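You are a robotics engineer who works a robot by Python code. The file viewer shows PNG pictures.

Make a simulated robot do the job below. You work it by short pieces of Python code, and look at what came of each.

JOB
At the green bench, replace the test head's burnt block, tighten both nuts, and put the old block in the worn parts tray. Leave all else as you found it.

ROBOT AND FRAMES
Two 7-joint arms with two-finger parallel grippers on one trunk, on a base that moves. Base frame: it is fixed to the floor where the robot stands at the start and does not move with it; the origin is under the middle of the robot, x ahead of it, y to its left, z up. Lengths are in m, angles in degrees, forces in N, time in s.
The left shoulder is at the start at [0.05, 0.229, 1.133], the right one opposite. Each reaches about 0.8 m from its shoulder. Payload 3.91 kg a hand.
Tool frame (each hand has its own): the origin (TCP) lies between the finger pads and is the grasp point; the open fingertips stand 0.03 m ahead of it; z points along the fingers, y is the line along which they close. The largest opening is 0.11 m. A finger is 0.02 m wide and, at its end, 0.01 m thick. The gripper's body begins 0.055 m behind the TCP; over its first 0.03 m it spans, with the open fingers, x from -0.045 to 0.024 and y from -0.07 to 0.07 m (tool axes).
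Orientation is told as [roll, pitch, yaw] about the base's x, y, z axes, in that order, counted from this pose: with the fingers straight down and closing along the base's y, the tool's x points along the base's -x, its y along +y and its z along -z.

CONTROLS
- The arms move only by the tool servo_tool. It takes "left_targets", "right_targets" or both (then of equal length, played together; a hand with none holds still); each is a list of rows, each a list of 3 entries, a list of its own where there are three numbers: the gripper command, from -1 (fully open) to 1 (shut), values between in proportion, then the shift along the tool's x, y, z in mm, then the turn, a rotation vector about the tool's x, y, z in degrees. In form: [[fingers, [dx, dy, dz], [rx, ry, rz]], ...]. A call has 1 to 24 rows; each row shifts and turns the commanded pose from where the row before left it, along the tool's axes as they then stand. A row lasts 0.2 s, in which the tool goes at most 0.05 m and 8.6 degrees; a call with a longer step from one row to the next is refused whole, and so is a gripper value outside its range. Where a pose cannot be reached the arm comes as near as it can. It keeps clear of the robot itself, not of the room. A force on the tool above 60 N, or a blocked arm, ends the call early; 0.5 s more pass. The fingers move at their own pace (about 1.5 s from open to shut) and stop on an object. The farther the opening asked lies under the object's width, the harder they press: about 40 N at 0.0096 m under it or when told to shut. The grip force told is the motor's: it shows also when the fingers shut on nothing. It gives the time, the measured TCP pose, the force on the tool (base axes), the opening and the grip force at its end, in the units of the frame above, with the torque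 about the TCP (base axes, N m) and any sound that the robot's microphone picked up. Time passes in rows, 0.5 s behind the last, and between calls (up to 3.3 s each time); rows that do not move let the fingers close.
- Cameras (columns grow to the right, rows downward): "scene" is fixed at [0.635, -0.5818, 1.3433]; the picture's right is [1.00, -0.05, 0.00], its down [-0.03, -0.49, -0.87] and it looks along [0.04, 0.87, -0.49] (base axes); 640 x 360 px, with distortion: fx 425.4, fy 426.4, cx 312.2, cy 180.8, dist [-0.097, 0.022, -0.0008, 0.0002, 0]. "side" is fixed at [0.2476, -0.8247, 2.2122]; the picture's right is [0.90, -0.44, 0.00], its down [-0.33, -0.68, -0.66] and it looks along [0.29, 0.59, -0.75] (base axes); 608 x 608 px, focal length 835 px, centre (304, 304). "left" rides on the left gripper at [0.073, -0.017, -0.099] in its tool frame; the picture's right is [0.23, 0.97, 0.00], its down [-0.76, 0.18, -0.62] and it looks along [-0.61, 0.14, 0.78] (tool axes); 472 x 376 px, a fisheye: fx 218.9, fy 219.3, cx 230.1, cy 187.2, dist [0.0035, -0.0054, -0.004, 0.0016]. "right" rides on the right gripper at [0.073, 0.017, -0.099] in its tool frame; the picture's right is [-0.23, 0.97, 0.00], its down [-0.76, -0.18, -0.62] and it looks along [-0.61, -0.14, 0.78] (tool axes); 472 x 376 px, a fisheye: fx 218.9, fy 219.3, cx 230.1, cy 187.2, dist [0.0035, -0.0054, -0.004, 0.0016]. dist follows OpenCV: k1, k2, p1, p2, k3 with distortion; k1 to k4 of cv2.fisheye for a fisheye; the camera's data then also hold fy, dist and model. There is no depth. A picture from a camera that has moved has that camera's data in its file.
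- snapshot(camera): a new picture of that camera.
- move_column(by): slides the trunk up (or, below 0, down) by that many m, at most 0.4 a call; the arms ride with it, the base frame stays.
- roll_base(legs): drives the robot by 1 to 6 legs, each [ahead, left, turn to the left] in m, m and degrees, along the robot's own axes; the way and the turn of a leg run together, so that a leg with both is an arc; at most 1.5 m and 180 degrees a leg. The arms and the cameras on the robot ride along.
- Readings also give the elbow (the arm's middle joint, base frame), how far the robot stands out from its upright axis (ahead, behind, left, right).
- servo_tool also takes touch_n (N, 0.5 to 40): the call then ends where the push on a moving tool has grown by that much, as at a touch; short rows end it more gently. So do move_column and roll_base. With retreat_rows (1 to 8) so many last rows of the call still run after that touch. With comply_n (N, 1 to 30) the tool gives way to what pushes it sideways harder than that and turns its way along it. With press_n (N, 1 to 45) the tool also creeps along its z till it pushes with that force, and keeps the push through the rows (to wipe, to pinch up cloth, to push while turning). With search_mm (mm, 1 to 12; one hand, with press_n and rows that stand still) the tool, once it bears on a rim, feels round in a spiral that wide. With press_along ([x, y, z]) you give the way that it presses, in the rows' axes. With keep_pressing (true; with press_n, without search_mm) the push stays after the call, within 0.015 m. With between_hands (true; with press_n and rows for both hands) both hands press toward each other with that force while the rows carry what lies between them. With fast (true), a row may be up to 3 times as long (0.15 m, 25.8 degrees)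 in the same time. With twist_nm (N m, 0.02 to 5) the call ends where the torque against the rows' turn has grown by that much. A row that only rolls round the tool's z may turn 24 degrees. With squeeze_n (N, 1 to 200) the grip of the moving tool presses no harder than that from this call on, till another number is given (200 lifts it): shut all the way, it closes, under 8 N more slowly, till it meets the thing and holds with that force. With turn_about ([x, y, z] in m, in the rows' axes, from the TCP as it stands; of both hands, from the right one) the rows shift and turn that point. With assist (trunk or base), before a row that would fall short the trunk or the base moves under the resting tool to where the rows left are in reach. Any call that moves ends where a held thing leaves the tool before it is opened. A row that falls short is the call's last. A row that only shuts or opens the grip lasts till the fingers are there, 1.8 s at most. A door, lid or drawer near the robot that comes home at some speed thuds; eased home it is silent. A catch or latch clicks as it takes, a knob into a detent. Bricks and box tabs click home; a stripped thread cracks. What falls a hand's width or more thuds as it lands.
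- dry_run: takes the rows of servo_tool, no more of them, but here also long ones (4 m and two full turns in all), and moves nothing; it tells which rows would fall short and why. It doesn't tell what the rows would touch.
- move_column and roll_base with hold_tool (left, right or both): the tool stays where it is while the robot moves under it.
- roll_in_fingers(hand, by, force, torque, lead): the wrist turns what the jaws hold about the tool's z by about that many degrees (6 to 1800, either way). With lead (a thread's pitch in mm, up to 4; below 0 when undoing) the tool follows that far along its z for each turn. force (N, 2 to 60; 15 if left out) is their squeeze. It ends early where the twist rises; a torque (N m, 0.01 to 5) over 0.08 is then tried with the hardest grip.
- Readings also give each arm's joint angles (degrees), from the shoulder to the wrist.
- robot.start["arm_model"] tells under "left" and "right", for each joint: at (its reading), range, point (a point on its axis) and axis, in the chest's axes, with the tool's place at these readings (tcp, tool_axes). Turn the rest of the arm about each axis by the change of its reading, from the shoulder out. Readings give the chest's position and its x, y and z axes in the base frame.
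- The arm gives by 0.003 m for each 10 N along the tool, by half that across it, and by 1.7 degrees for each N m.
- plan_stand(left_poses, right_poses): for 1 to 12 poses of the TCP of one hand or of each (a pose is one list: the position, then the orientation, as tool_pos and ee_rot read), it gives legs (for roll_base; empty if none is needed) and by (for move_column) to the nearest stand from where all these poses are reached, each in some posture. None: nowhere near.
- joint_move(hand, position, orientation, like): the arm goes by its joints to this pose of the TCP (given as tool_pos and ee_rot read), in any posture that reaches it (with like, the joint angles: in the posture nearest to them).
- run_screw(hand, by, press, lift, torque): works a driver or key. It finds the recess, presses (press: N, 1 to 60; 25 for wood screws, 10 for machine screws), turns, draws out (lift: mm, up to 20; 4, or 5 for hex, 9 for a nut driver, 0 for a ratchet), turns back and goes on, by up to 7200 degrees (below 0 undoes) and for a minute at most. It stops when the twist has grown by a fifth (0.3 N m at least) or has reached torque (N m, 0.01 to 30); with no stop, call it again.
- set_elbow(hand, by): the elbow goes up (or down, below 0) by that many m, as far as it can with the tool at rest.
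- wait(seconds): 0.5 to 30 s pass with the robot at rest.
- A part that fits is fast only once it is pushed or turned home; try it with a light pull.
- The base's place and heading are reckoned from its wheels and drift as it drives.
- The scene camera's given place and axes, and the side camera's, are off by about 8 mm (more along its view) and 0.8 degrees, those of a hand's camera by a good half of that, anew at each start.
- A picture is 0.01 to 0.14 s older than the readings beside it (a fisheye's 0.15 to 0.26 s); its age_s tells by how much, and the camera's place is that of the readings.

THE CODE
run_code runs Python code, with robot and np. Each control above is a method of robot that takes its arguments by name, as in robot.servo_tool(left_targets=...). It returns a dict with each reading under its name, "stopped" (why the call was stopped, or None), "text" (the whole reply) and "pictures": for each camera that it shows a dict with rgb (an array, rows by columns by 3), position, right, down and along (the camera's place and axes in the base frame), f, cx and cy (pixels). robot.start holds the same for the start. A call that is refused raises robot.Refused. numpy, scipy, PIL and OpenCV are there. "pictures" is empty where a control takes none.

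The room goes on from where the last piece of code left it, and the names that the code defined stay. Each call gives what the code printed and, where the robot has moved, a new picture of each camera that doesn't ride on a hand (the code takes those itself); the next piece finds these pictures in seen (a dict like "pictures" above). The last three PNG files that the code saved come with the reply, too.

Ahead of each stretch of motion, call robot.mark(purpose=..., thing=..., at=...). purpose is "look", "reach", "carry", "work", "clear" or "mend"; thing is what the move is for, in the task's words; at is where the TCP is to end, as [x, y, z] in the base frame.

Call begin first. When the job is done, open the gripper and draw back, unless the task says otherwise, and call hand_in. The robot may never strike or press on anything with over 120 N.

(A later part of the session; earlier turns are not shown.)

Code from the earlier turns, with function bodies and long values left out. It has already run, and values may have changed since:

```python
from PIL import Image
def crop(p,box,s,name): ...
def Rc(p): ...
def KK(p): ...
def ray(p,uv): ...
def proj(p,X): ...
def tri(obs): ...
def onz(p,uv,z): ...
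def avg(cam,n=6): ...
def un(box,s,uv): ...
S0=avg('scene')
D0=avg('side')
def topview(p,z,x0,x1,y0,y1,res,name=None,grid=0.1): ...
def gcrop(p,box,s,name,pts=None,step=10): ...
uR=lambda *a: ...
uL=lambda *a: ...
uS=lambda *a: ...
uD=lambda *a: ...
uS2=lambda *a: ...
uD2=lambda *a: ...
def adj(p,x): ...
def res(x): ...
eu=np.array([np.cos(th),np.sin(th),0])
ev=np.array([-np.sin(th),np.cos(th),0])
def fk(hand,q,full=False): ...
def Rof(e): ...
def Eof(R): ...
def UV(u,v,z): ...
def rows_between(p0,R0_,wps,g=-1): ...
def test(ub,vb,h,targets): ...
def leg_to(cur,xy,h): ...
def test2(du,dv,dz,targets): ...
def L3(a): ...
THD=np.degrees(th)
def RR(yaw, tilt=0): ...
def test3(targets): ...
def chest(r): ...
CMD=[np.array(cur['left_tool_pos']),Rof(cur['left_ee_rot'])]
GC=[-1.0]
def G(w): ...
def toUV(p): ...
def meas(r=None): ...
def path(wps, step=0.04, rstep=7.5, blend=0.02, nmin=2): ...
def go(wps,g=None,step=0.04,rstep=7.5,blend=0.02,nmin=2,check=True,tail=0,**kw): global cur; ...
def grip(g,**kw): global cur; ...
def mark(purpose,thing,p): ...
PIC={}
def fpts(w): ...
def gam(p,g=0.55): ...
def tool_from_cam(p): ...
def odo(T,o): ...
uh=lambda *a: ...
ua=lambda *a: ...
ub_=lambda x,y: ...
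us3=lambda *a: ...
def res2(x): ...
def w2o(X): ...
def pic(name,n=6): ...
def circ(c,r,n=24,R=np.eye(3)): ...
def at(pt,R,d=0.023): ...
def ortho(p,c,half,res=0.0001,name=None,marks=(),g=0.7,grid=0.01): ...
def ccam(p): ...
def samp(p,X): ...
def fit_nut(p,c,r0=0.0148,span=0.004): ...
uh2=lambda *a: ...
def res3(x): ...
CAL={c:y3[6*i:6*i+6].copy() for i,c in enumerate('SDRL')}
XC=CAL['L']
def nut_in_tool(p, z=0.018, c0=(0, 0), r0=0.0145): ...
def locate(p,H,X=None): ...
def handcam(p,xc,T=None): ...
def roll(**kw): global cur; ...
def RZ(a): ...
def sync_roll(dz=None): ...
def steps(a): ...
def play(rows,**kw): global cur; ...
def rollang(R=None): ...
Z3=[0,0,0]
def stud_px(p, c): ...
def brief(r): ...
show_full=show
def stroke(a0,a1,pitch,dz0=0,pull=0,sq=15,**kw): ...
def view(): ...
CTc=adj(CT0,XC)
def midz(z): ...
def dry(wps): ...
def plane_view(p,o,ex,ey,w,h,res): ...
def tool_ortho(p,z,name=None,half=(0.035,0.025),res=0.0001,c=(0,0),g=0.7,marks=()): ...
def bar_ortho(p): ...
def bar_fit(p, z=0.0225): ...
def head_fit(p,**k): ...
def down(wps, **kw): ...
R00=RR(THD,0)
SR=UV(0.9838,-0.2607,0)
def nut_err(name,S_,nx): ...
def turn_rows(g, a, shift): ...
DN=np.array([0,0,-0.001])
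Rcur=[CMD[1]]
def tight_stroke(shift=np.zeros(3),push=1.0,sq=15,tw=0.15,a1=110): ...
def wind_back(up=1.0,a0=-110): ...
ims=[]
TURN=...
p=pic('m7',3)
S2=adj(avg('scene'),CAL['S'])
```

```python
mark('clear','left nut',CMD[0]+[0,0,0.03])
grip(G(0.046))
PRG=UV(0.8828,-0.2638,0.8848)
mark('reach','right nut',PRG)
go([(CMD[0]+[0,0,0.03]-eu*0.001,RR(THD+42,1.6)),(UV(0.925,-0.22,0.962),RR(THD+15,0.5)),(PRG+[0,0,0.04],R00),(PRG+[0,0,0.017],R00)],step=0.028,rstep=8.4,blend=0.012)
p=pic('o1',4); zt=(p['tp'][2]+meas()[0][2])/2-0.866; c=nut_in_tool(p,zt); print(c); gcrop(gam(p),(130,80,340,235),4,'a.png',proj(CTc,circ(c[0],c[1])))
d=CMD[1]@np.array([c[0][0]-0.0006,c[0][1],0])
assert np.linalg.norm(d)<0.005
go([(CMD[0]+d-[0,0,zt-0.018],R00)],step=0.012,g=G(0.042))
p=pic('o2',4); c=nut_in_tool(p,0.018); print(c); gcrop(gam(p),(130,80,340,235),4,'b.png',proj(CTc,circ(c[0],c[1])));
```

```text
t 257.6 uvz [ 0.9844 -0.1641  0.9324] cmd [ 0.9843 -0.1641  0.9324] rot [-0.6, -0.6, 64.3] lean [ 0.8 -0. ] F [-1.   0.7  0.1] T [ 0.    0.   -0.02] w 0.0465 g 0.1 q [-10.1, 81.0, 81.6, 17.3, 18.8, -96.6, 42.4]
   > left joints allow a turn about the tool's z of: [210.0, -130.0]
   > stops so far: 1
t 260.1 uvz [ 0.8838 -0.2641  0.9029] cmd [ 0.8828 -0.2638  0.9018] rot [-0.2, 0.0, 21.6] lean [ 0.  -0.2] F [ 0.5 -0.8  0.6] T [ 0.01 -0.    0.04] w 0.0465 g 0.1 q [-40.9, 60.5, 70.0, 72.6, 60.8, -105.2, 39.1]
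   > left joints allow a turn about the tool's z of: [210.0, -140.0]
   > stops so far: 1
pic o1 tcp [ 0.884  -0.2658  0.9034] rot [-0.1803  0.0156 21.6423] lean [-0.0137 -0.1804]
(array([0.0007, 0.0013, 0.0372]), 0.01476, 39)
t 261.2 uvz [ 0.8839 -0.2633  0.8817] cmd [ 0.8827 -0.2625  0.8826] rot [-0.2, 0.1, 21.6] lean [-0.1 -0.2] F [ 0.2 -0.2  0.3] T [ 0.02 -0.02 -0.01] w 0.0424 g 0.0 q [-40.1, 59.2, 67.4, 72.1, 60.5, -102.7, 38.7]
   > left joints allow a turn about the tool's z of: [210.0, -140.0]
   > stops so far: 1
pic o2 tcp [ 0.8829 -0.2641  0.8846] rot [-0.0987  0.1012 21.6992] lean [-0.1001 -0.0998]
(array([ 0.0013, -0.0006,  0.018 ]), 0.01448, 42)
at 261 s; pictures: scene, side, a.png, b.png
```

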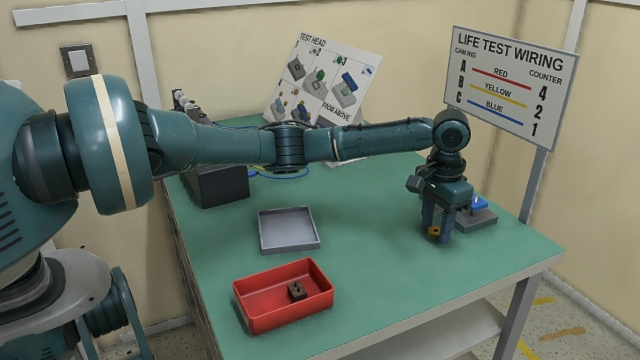

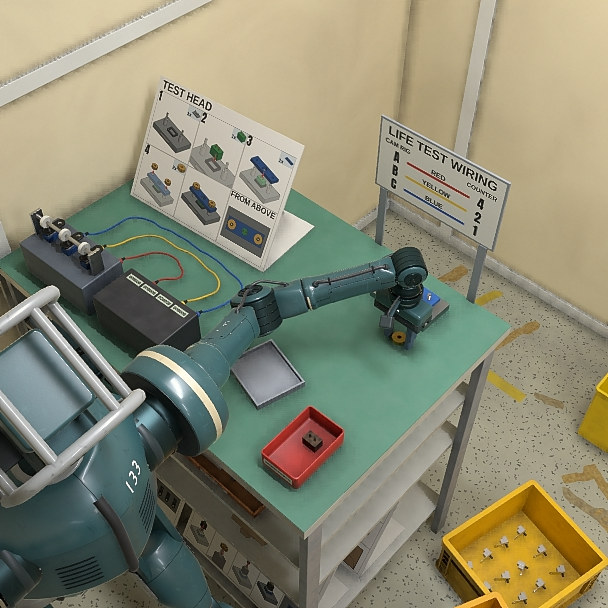

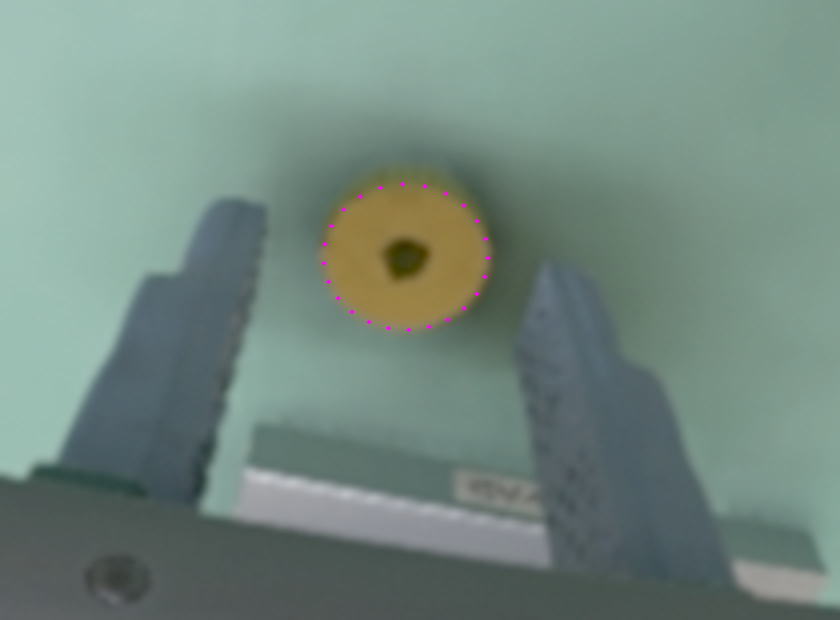

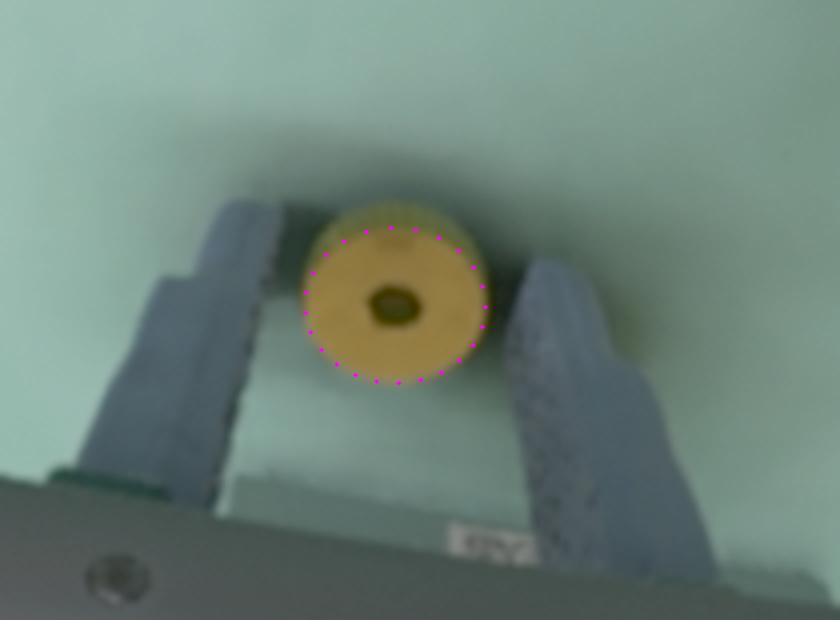

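```python
play([[GC[0],[1.0,-0.4,0],Z3],[1,Z3,Z3]],squeeze_n=15)
TILT=1.3; RN=RR(THD,TILT)
H_=at(SR+UV(-0.003,0.001,0)+[0,0,0.922],RN,0.0315)
mark('carry','right nut',H_[0]-[0,0,0.014])
go([(CMD[0]+[0,0,0.05]+eu*0.006,R00),(UV(0.945,-0.26,0.968),RN),(H_[0]+[0,0,0.012]-eu*0.002,RN),H_],step=0.025,blend=0.02)
p=pic('o3',6); c=head_fit(p,draw='a.png'); n=nut_in_tool(p,0.017); print(n); NX=n[0][0]
nb=c['tp']+c['tR']@np.array([n[0][0],n[0][1],0.0315]); print('nut bottom',toUV(nb),'err',toUV(nb-SR))
ortho(c,(0.985,-0.22,0.9027),(0.04,0.08),0.000125,'b.png',[(0.9849,-0.2133,0.010),(0.9838,-0.2607,0.004)])
S2=adj(avg('scene'),CAL['S']); gcrop(S2,(395,130,515,245),9,'c.png');
```

```text
t 263.1 uvz [ 0.882  -0.2642  0.8838] cmd [ 0.8817 -0.2629  0.8826] rot [-0.2, 0.0, 21.6] lean [ 0.  -0.2] F [-0.5 -0.7 -0.3] T [ 0.03 -0.    0.01] w 0.0279 g 11.8 q [-40.1, 59.2, 67.3, 72.3, 60.5, -102.7, 38.8]
   > left joints allow a turn about the tool's z of: [210.0, -140.0]
   > stops so far: 1
t 265.5 uvz [ 0.9807 -0.2597  0.956 ] cmd [ 0.9801 -0.2597  0.9535] rot [0.1, -1.2, 21.6] lean [1.2 0.1] F [0.  0.1 0.1] T [ 0.   -0.02 -0.02] w 0.0279 g 11.4 q [-42.0, 89.0, 52.9, 22.4, 79.2, -92.3, 17.1]
   > left joints allow a turn about the tool's z of: [190.0, -150.0]
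   > stops so far: 1
pic o3 tcp [ 0.9799 -0.2599  0.9557] rot [ 0.1538 -1.3154 21.6119] lean [1.3138 0.1665]
  tcp [ 0.9828 -0.2611  0.9575] yaw 22.40 corr [ 0.0029 -0.0012  0.0019] AB 0.04520120415523005 0.07569909847011505 n [2, 42, 11, 15] rms 0.69
(array([ 0.0003, -0.0003,  0.017 ]), 0.01433, 34)
nut bottom [ 0.9833 -0.2613  0.926 ] err [-0.0005 -0.0006  0.926 ]
at 265 s; pictures: scene, side, a.png, b.png, c.png
```

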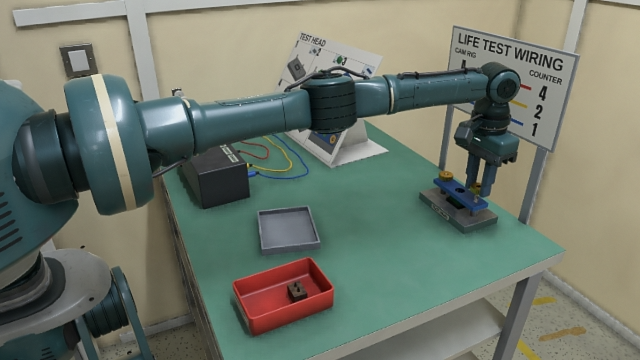

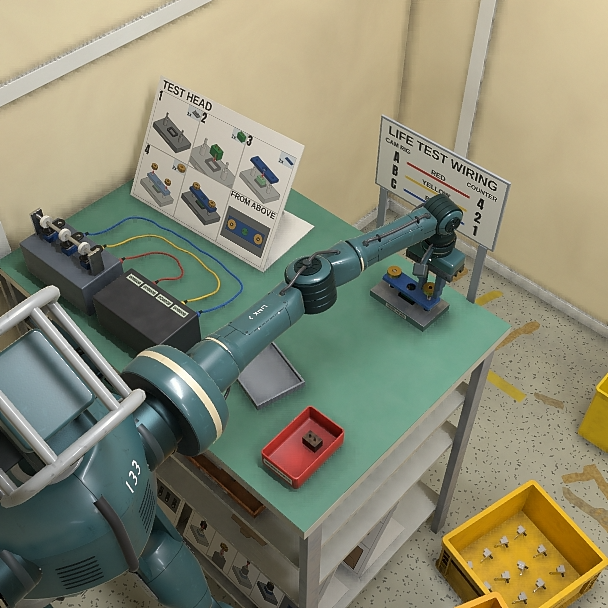

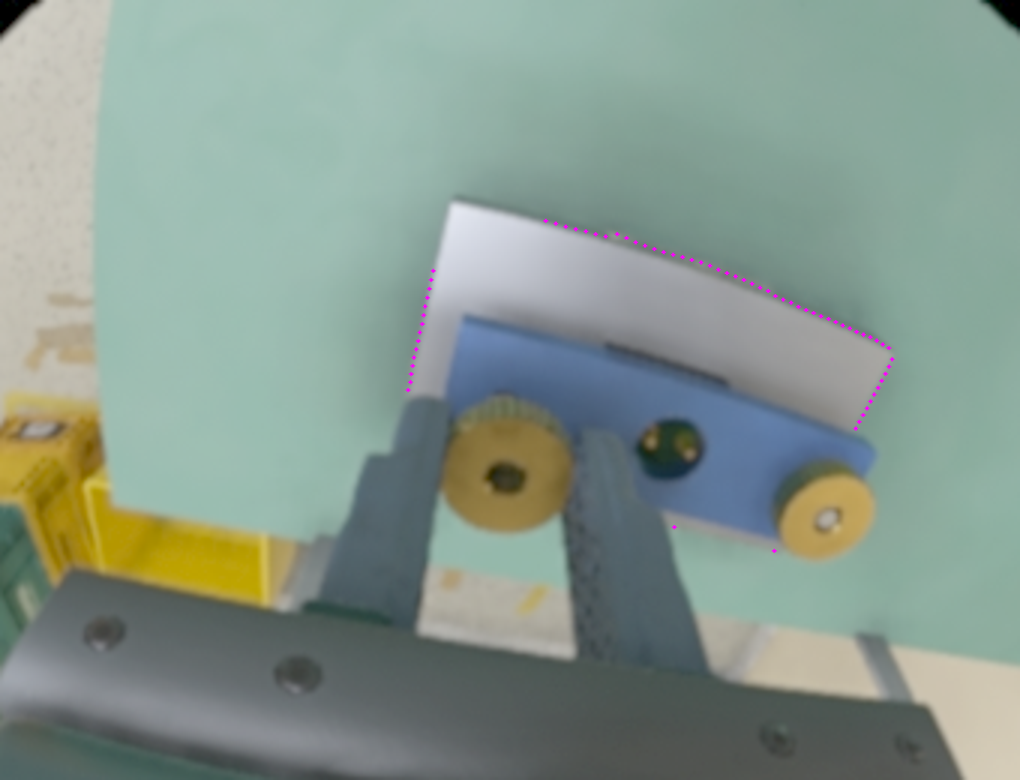

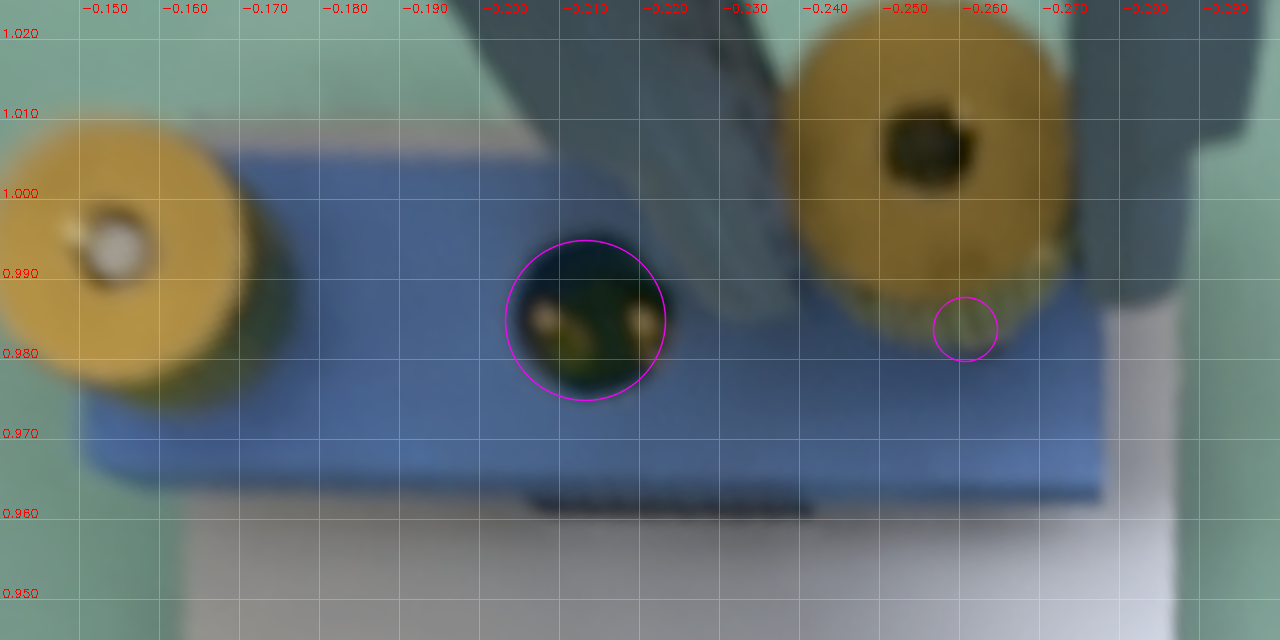

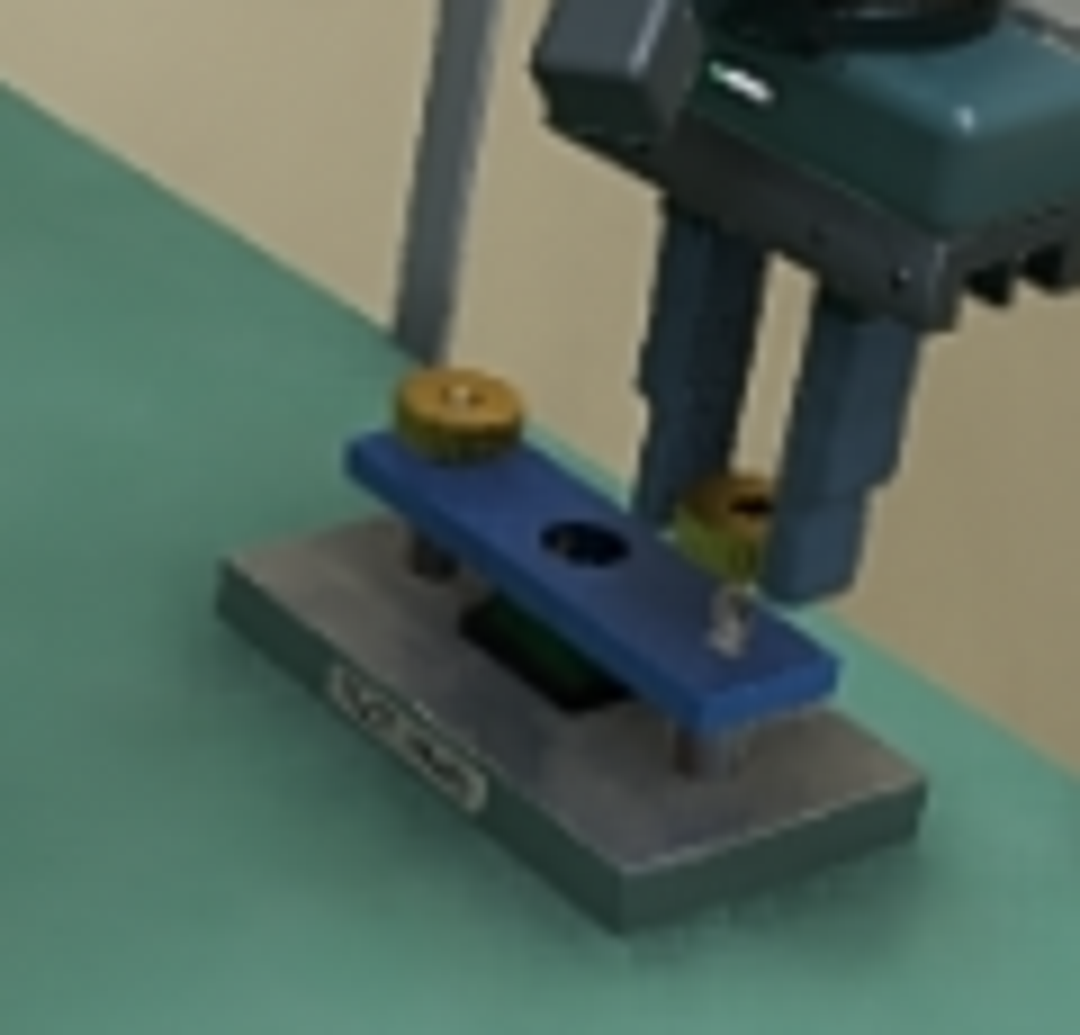

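```python
go([(CMD[0]+eu*0.0004+ev*0.0002-[0,0,0.0035],RN)],step=0.003)
e,c=nut_err('o4',SR,NX); e=e-UV(-0.0003,-0.0004,0)
if np.linalg.norm(e)<0.0013:
    r=down([(CMD[0]-e*0.7-[0,0,0.0007],RN),(CMD[0]-e*0.7-[0,0,0.017],RN)],step=0.0015,blend=0.0007,touch_n=4)
    e,c=nut_err('o5',SR,NX)
gcrop(gam(c),(130,80,340,235),5,'a.png')
S2=adj(avg('scene'),CAL['S']); gcrop(S2,(395,130,515,245),9,'c.png');
```

```text
t 266.3 uvz [ 0.9812 -0.2609  0.9508] cmd [ 0.9805 -0.2595  0.95  ] rot [0.0, -1.3, 21.5] lean [1.3 0. ] F [ 0.2 -0.8 -0.1] T [-0.02  0.02  0.  ] w 0.0279 g 11.7 q [-44.0, 89.8, 50.1, 21.2, 83.9, -90.9, 16.6]
   > left joints allow a turn about the tool's z of: [190.0, -150.0]
   > stops so far: 1
pic o4 tcp [ 0.9823 -0.2607  0.9515] rot [ 0.0678 -1.2131 21.5475] lean [1.2124 0.0782]
  tcp [ 0.9836 -0.2618  0.9558] yaw 22.90 corr [ 0.0013 -0.0011  0.0043] AB 0.045200534424889 0.0756994919217798 n [1, 38, 11, 14] rms 0.71
nut bottom z 0.9243 err [ 0.0002 -0.0011] (array([ 0.0004, -0.0002,  0.0168]), 0.01434, 36)
t 268.7 uvz [ 0.9817 -0.2607  0.9406] cmd [ 0.9817 -0.2607  0.9406] rot [0.1, -1.3, 21.5] lean [1.3 0.1] F [ 0.2 -0.2 -0.1] T [-0.01 -0.01 -0.01] w 0.0279 g 11.9 q [-44.3, 88.8, 48.4, 22.5, 85.6, -89.6, 17.2]
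   > left joints allow a turn about the tool's z of: [190.0, -150.0]
   > stops so far: 1
   > stopped in row 9 (left hand): the force on the tool changed by as much as was asked; the commanded pose now lies on the row's line, as far along as the tool got
pic o5 tcp [ 0.9819 -0.2612  0.9408] rot [ 0.0231 -1.261  21.5227] lean [1.2607 0.0334]
  tcp [ 0.9831 -0.2623  0.9428] yaw 22.35 corr [ 0.0011 -0.0011  0.0019] AB 0.045200006598783746 0.07569978473442585 n [0, 43, 11, 13] rms 0.93
nut bottom z 0.9113 err [-0.0003 -0.0016] (array([ 0.0003, -0.0003,  0.0168]), 0.01421, 34)
at 269 s; pictures: scene, side, a.png, c.png
```

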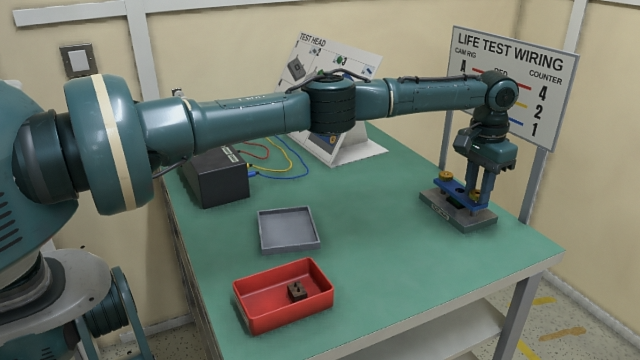

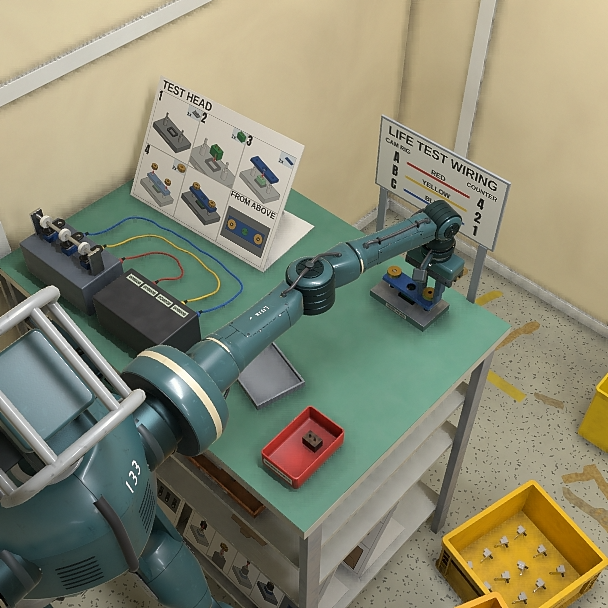

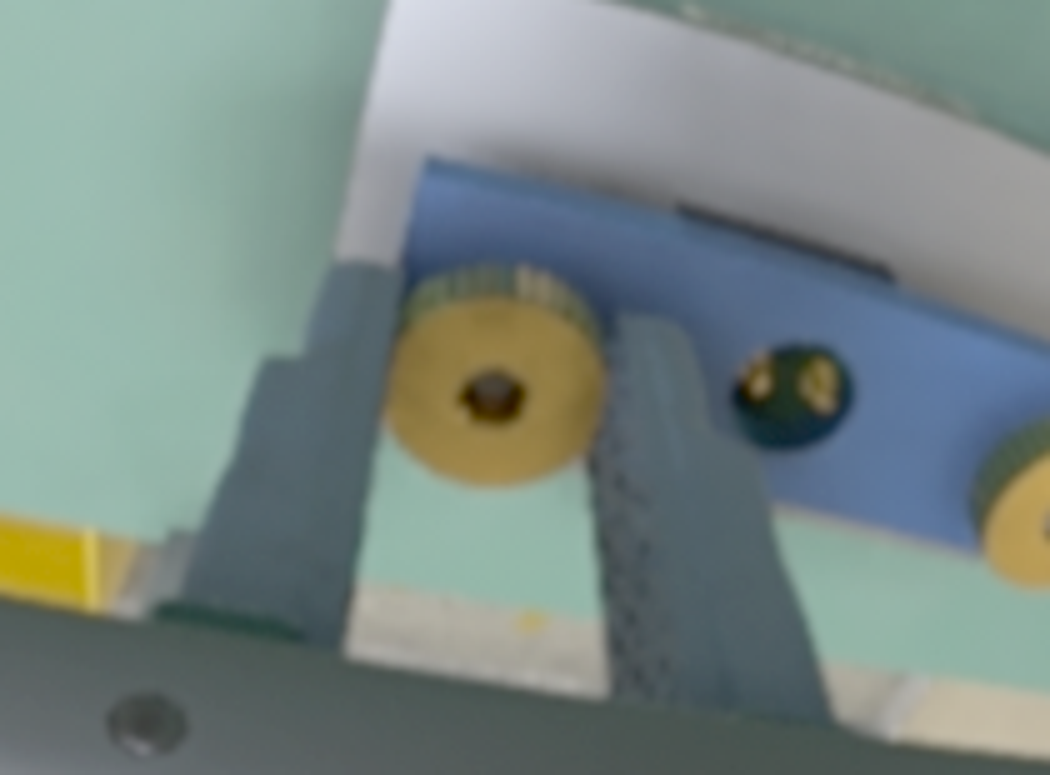

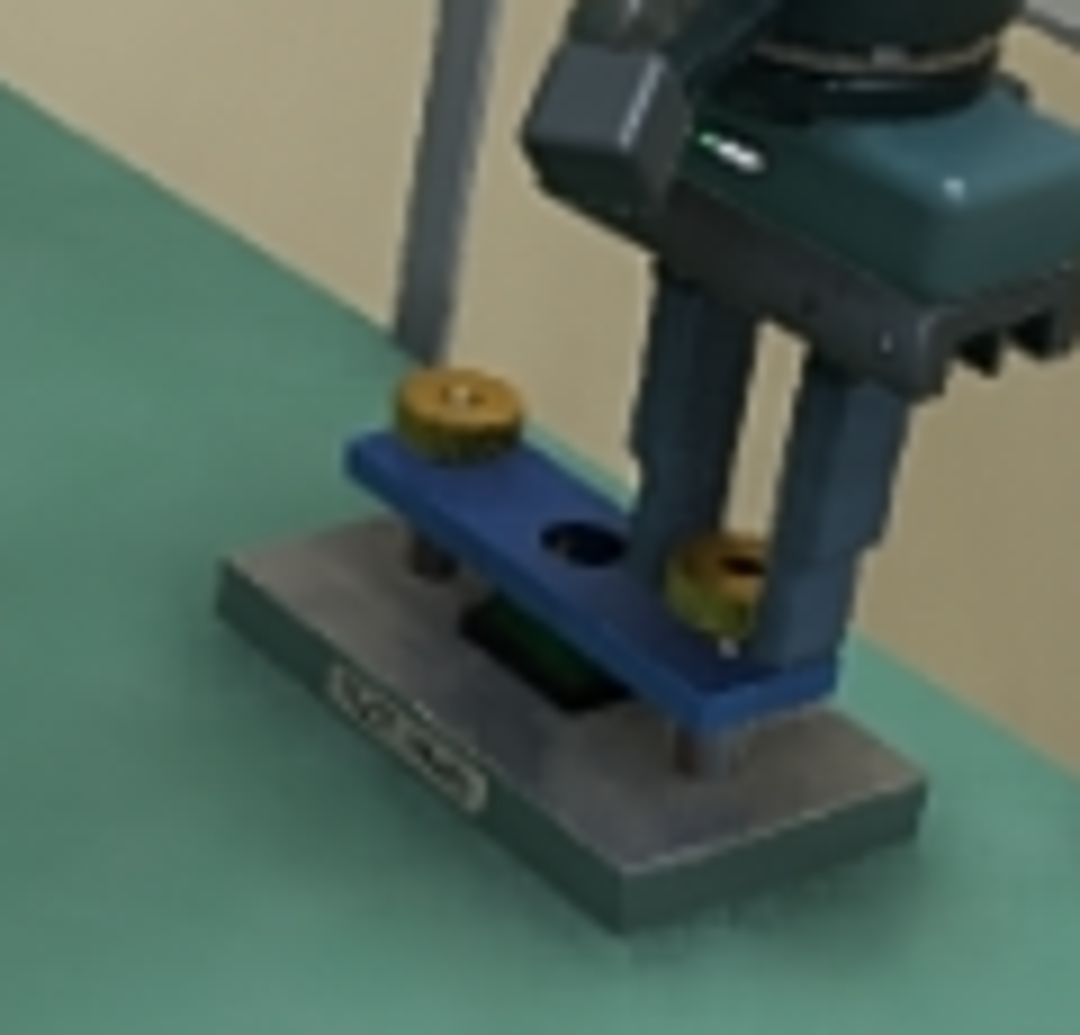

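```python
show=brief
mark('work','right nut',np.r_[CMD[0][:2],0.935])
Rcur[0]=CMD[1]; SB=(456,178,496,218)
r=play([[1,[0,0,1.5],Z3]]+turn_rows(1,110,DN*0.4),squeeze_n=15); ims=[view()]
TURN=110; up=1.6
for i in range(8):
    wind_back(up=up)
    p=handcam(avg('left',3),XC); c=nut_in_tool(p,0.0178); print('    ',c)
    d=CMD[1]@np.array([c[0][0],c[0][1],0]); d[2]=0
    if np.linalg.norm(d)>0.003: print('off'); break
    push=1.0 if i<2 else 0.3
    r=tight_stroke(d*0.6 if np.linalg.norm(d)>0.001 else np.zeros(3),push=push,tw=0.13); ims.append(view()); up=push
    if r['stopped'] or abs(r['left_ft_torque'][2])>0.12 or np.linalg.norm(r['left_ft_force'])>12: break
    TURN+=220
Image.fromarray(np.hstack([ims[0]]+ims[-2:])).save('a.png'); print(TURN,rollang())
```

```text
t 270.4 uvz [ 0.9818 -0.2585  0.9398] cmdz 0.9387 F [ 5.6 -1.8  2.2] Tz 0.06 w 0.028 q [-36.7, 87.8, 44.8, 23.5, 81.3, -90.0]  []
     (array([-0.0005, -0.0002,  0.0175]), 0.01486, 35) camz 0.9397
t 274.1 uvz [ 0.981  -0.2592  0.94  ] cmdz 0.9403 F [ 0.4  0.6 -0.6] Tz 0.0 w 0.039 q [-23.6, 88.2, 31.9, 22.3, 81.4, -90.4]  []
     (array([ 0.0018, -0.0005,  0.0178]), 0.01481, 38)
t 279.2 uvz [ 0.9827 -0.2603  0.939 ] cmdz 0.9385 F [2.9 1.9 3.2] Tz 0.01 w 0.0277 q [-14.7, 87.8, 23.2, 22.1, 80.9, -89.7]  []
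     (array([ 0.0002, -0.0001,  0.0175]), 0.01491, 33) camz 0.9382
t 282.6 uvz [ 0.9823 -0.2607  0.9393] cmdz 0.9395 F [-0.3 -0.5 -1.2] Tz -0.03 w 0.0388 q [-3.7, 87.7, 13.2, 21.6, 79.7, -90.1]  []
     (array([ 0.0005, -0.0007,  0.0178]), 0.0148, 40)
t 286.2 uvz [ 0.9819 -0.26    0.9373] cmdz 0.9378 F [ 2.8  1.3 -0.6] Tz -0.03 w 0.0279 q [-1.0, 86.7, 15.5, 21.8, 74.6, -91.0]  []
     (array([ 0.0002, -0.    ,  0.0175]), 0.01488, 38) camz 0.9383
t 289.1 uvz [ 0.9814 -0.2607  0.9385] cmdz 0.9388 F [-0.7  0.2 -0.4] Tz 0.0 w 0.0388 q [11.2, 84.0, 17.1, 21.1, 60.8, -93.0]  []
     (array([ 0.0007, -0.0004,  0.0178]), 0.01482, 39)
t 293.5 uvz [ 0.9817 -0.2591  0.9368] cmdz 0.9377 F [1.5 0.5 0.4] Tz 0.05 w 0.028 q [3.7, 84.5, 20.4, 21.9, 65.2, -92.2]  []
     (array([ 0.0004, -0.0001,  0.0175]), 0.01493, 34) camz 0.9381
t 296.4 uvz [ 0.9823 -0.2607  0.937 ] cmdz 0.9380 F [0.2 0.  0.6] Tz -0.01 w 0.0387 q [14.3, 81.4, 25.6, 21.8, 49.0, -94.5]  []
     (array([-0.0001, -0.0008,  0.0178]), 0.01487, 40)
t 299.9 uvz [ 0.9823 -0.26    0.9359] cmdz 0.9369 F [3.9 2.  0.3] Tz -0.01 w 0.028 q [7.8, 83.1, 22.1, 21.9, 59.0, -92.9]  []
     (array([ 0.0001, -0.0001,  0.0175]), 0.01489, 36) camz 0.9371
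t 303.7 uvz [ 0.9817 -0.2607  0.9357] cmdz 0.9372 F [-0.4 -0.3  0. ] Tz -0.01 w 0.0391 q [20.9, 79.5, 30.7, 21.4, 37.4, -95.8]  []
     (array([ 0.0002, -0.0003,  0.0178]), 0.01492, 40)
t 307.7 uvz [ 0.9836 -0.2593  0.9352] cmdz 0.9362 F [3.4 3.  0.5] Tz 0.07 w 0.0275 q [12.9, 82.4, 21.2, 21.0, 54.8, -93.3]  []
     (array([-0.0005,  0.0001,  0.0175]), 0.0151, 35) camz 0.9346
t 311.4 uvz [ 0.982  -0.2615  0.9337] cmdz 0.9365 F [0.4 0.3 0.2] Tz 0.01 w 0.0388 q [22.4, 78.4, 34.3, 21.9, 32.1, -96.4]  []
     (array([-0.0002, -0.0005,  0.0178]), 0.01507, 40)
t 315.6 uvz [ 0.9819 -0.2607  0.9342] cmdz 0.9354 F [ 1.  -0.5 -0.1] Tz -0.04 w 0.0279 q [14.8, 81.4, 23.1, 20.8, 51.1, -93.4]  []
     (array([0.0001, 0.0002, 0.0175]), 0.01497, 30) camz 0.9348
t 318.5 uvz [ 0.982  -0.2606  0.9343] cmdz 0.9357 F [ 0.1 -0.1  0.3] Tz 0.01 w 0.039 q [25.9, 78.7, 31.8, 20.2, 31.4, -95.9]  []
     (array([-0.0005, -0.0002,  0.0178]), 0.01506, 41)
t 320.8 uvz [ 0.9815 -0.2602  0.9336] cmdz 0.9336 F [ 2.4 -1.2 -0.8] Tz -0.19 w 0.0279 q [25.0, 79.3, 28.6, 20.1, 35.1, -95.6] stopped in row 5 (left hand): the torque grew by the amount asked; the commanded pose is now the measured one ['stopped in row 5 (left hand): the torque grew by the amount asked; the commanded pose is now the measured one']
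   stopped at -57.93429179288122
     (array([-0.0009,  0.0001,  0.0175]), 0.01481, 34) camz 0.9340
1430 -57.93429179288122
at 321 s; pictures: scene, side, a.png
```

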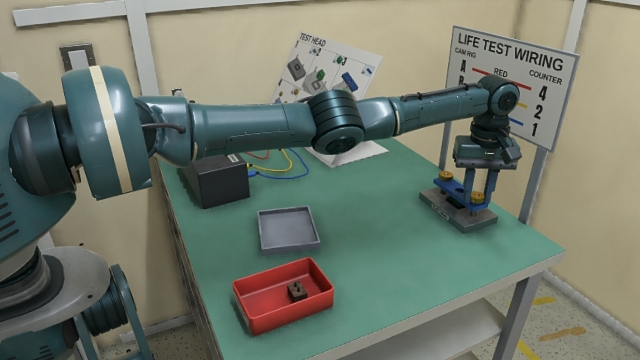

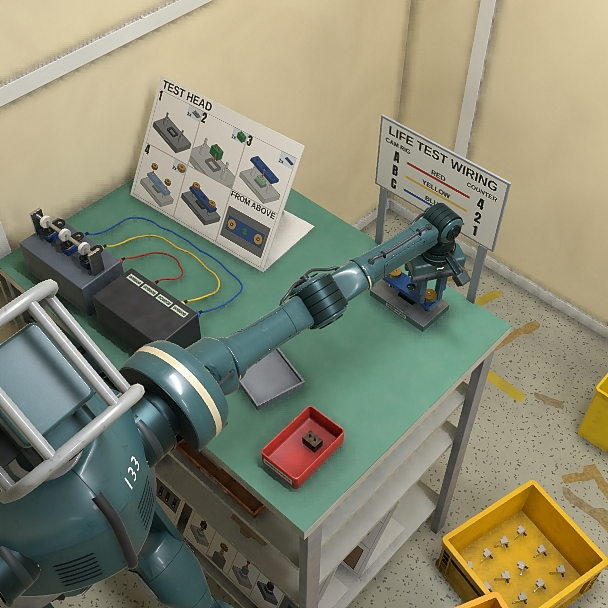

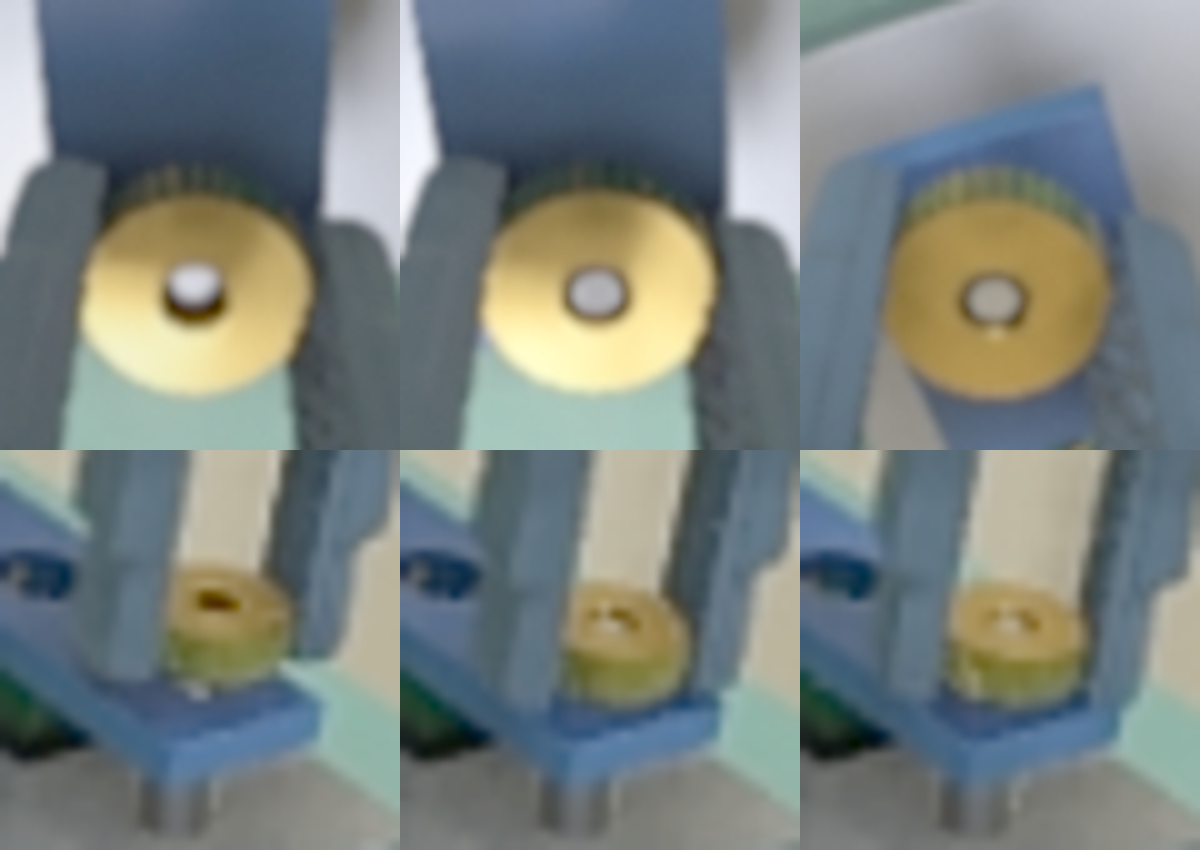

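```python
show=show_full
CMD[:]=meas()
r=play([[1,Z3,Z3]]+[[1,Z3,[0,0,2]]]*5,squeeze_n=40,twist_nm=0.95); print(rollang(meas()[1]))
for i in range(4):
    if r['stopped'] or r['left_ft_torque'][2]>=0.5: break
    r=play([[1,Z3,[0,0,1.5]]]*2); print(rollang(meas()[1]))
S2=adj(avg('scene'),CAL['S']); Image.fromarray(np.hstack([gcrop(q,(415,160,505,240),8,None) for q in (S0,S2)])).save('c.png')
```

```text
t 322.5 uvz [ 0.9817 -0.2597  0.9336] cmd [ 0.9815 -0.2602  0.9336] rot [-0.8, -0.8, 70.3] lean [1.1 0.1] F [ 0.8 -3.8  0.3] T [-0.02  0.05  0.5 ] w 0.0272 g 38.6 q [24.6, 79.4, 28.5, 19.8, 35.9, -95.3, 60.5]
   > left joints allow a turn about the tool's z of: [230.0, -110.0]
   > stops so far: 1
-49.23850785860735
at 323 s; pictures: scene, side, c.png
```

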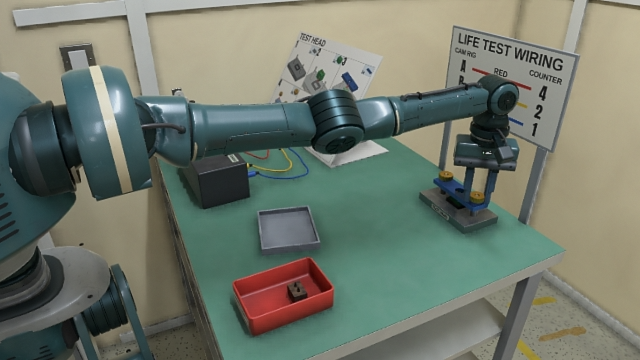

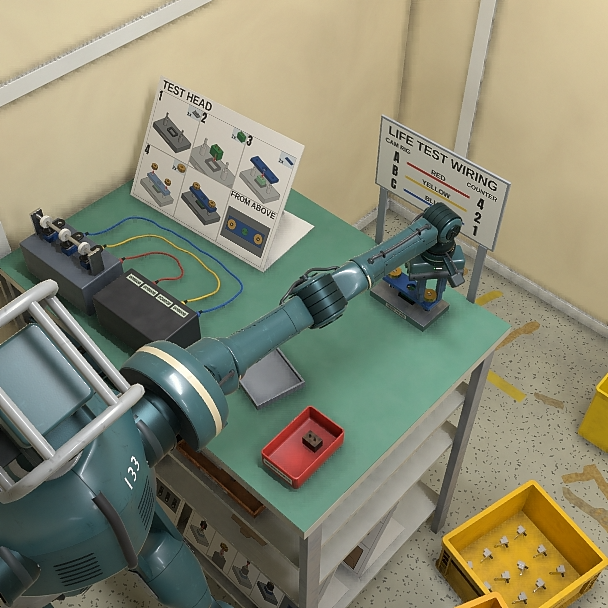

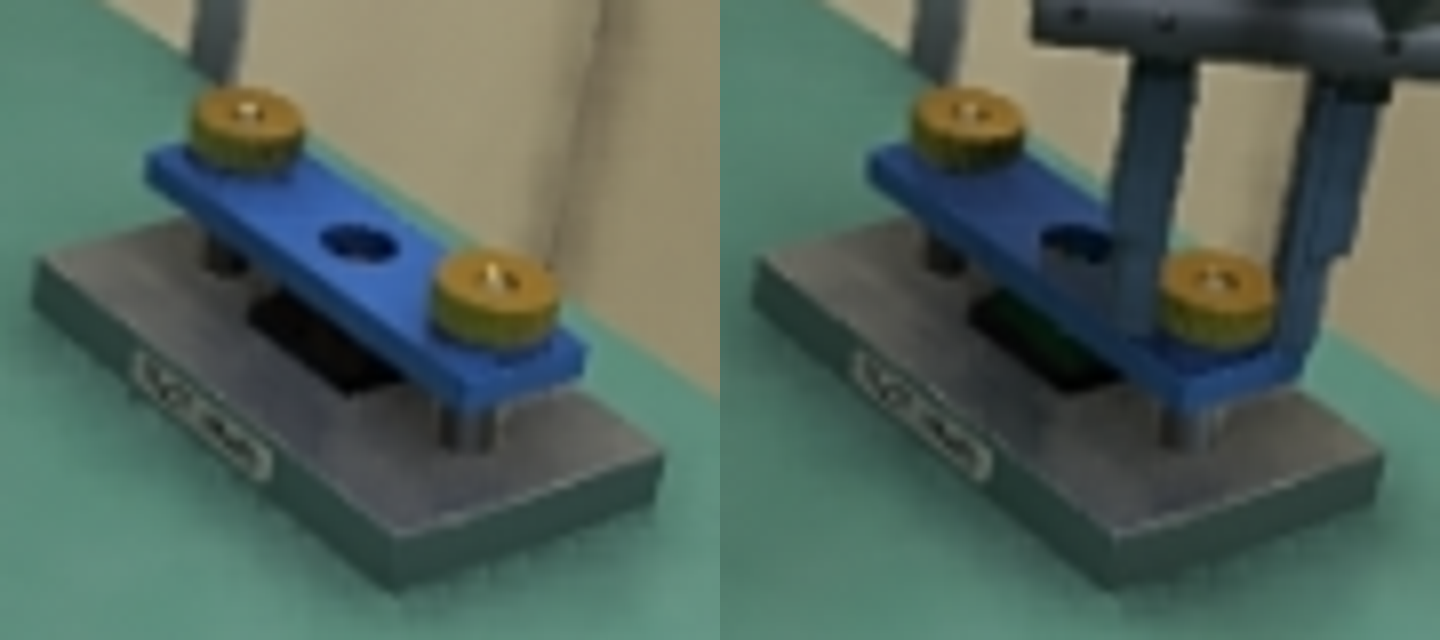

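```python
r=play([[1,Z3,[0,0,1.5]]]*3+[[1,Z3,Z3]]); print(rollang(meas()[1]))
S2=adj(avg('scene'),CAL['S']); Image.fromarray(np.hstack([gcrop(q,(415,160,505,240),8,None) for q in (S0,S2)])).save('c.png')
```

```text
t 323.4 uvz [ 0.9817 -0.2597  0.9336] cmd [ 0.9815 -0.2602  0.9336] rot [-0.7, -0.9, 65.6] lean [1.1 0.1] F [ 2.1 -2.1  0.7] T [0.07 0.08 0.58] w 0.0272 g 39.2 q [24.0, 79.4, 28.7, 20.2, 36.2, -95.4, 56.1]
   > left joints allow a turn about the tool's z of: [230.0, -120.0]
   > stops so far: 1
-44.53801332740389
at 323 s; pictures: scene, side, c.png
```

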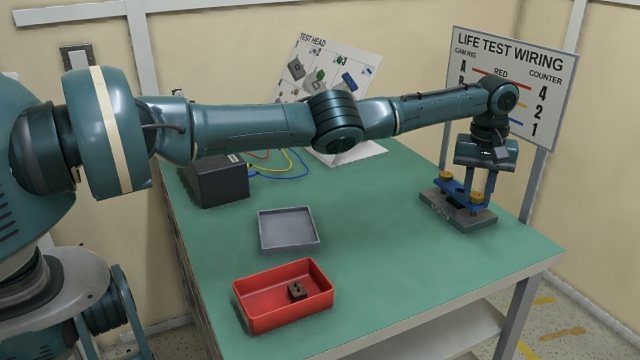

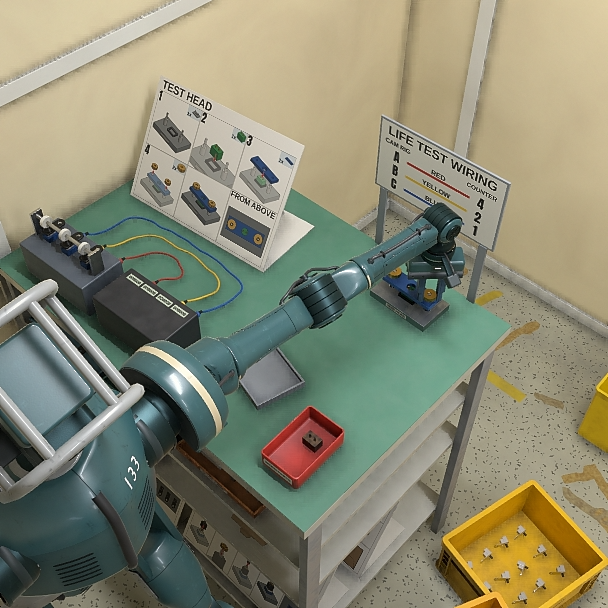

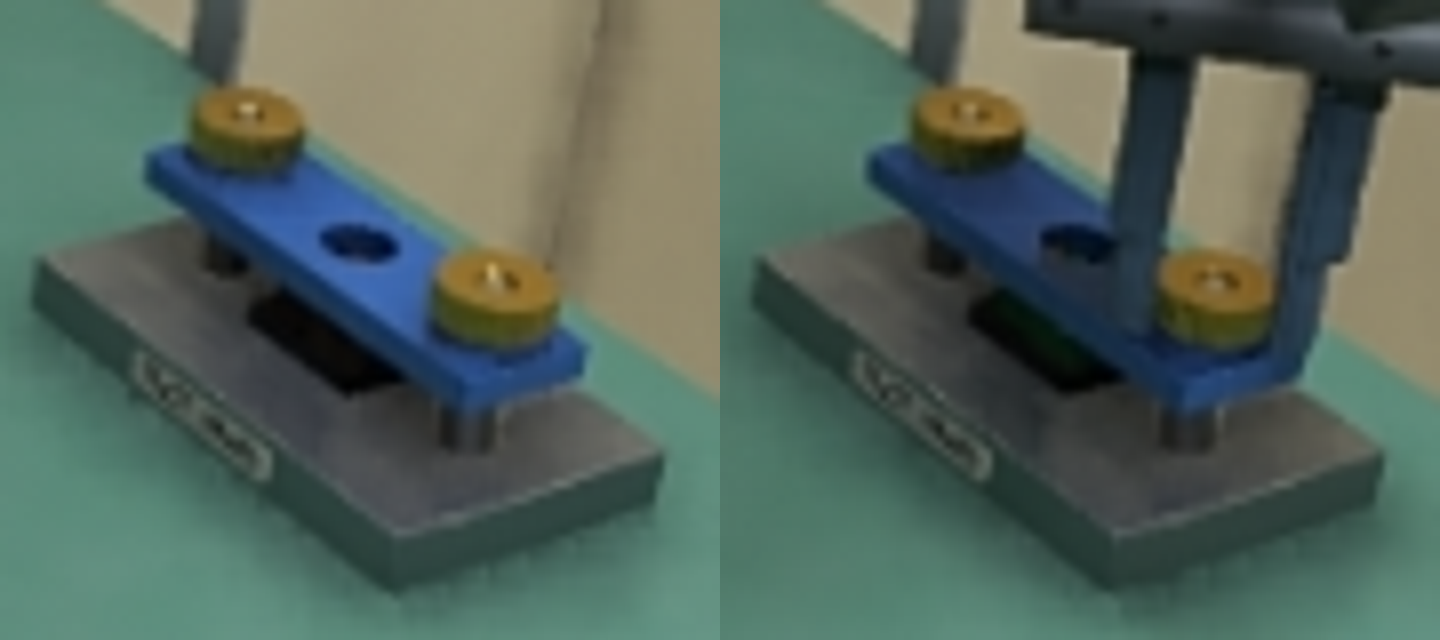

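```python
END=UV(0.82,-0.30,1.01)
mark('clear','right nut',END)
grip(G(0.05))
go([(CMD[0]+[0,0,0.035]-eu*0.001,RR(THD+43,1.8)),(UV(0.93,-0.27,1.0),RR(THD+30,1)),(END,RR(THD+10,0))],g=-1,step=0.03,blend=0.02)
S9=avg('scene');D9=avg('side')
Image.fromarray(np.hstack([gcrop(q,(415,160,505,240),8,None) for q in (S0,S9)])).save('a.png')
Image.fromarray(np.hstack([gcrop(q,(215,230,475,500),3,None) for q in (D0,D9)])).save('b.png')
Image.fromarray(np.vstack([gcrop(q,(140,10,600,350),2,None) for q in (S0,S9)])).save('c.png')
```

```text
t 324.2 uvz [ 0.9817 -0.2598  0.9335] cmd [ 0.9815 -0.2602  0.9336] rot [-0.7, -0.9, 64.6] lean [1.1 0.1] F [-0.5 -0.5 -0.5] T [-0.02  0.01  0.  ] w 0.0503 g 0.0 q [24.2, 79.4, 28.4, 20.0, 36.3, -95.4, 55.1]
   > left joints allow a turn about the tool's z of: [230.0, -120.0]
   > stops so far: 1
t 326.9 uvz [ 0.8192 -0.2993  1.0093] cmd [ 0.82 -0.3   1.01] rot [-0.5, -0.2, 31.0] lean [ 0.3 -0.5] F [-0.   0.5 -0.6] T [-0.02  0.05  0.01] w 0.1099 g 0.1 q [-58.7, 64.5, 87.8, 90.1, 75.7, -115.5, 66.7]
   > left joints allow a turn about the tool's z of: [240.0, -100.0]
   > stops so far: 1
at 327 s; pictures: scene, side, a.png, b.png, c.png
```

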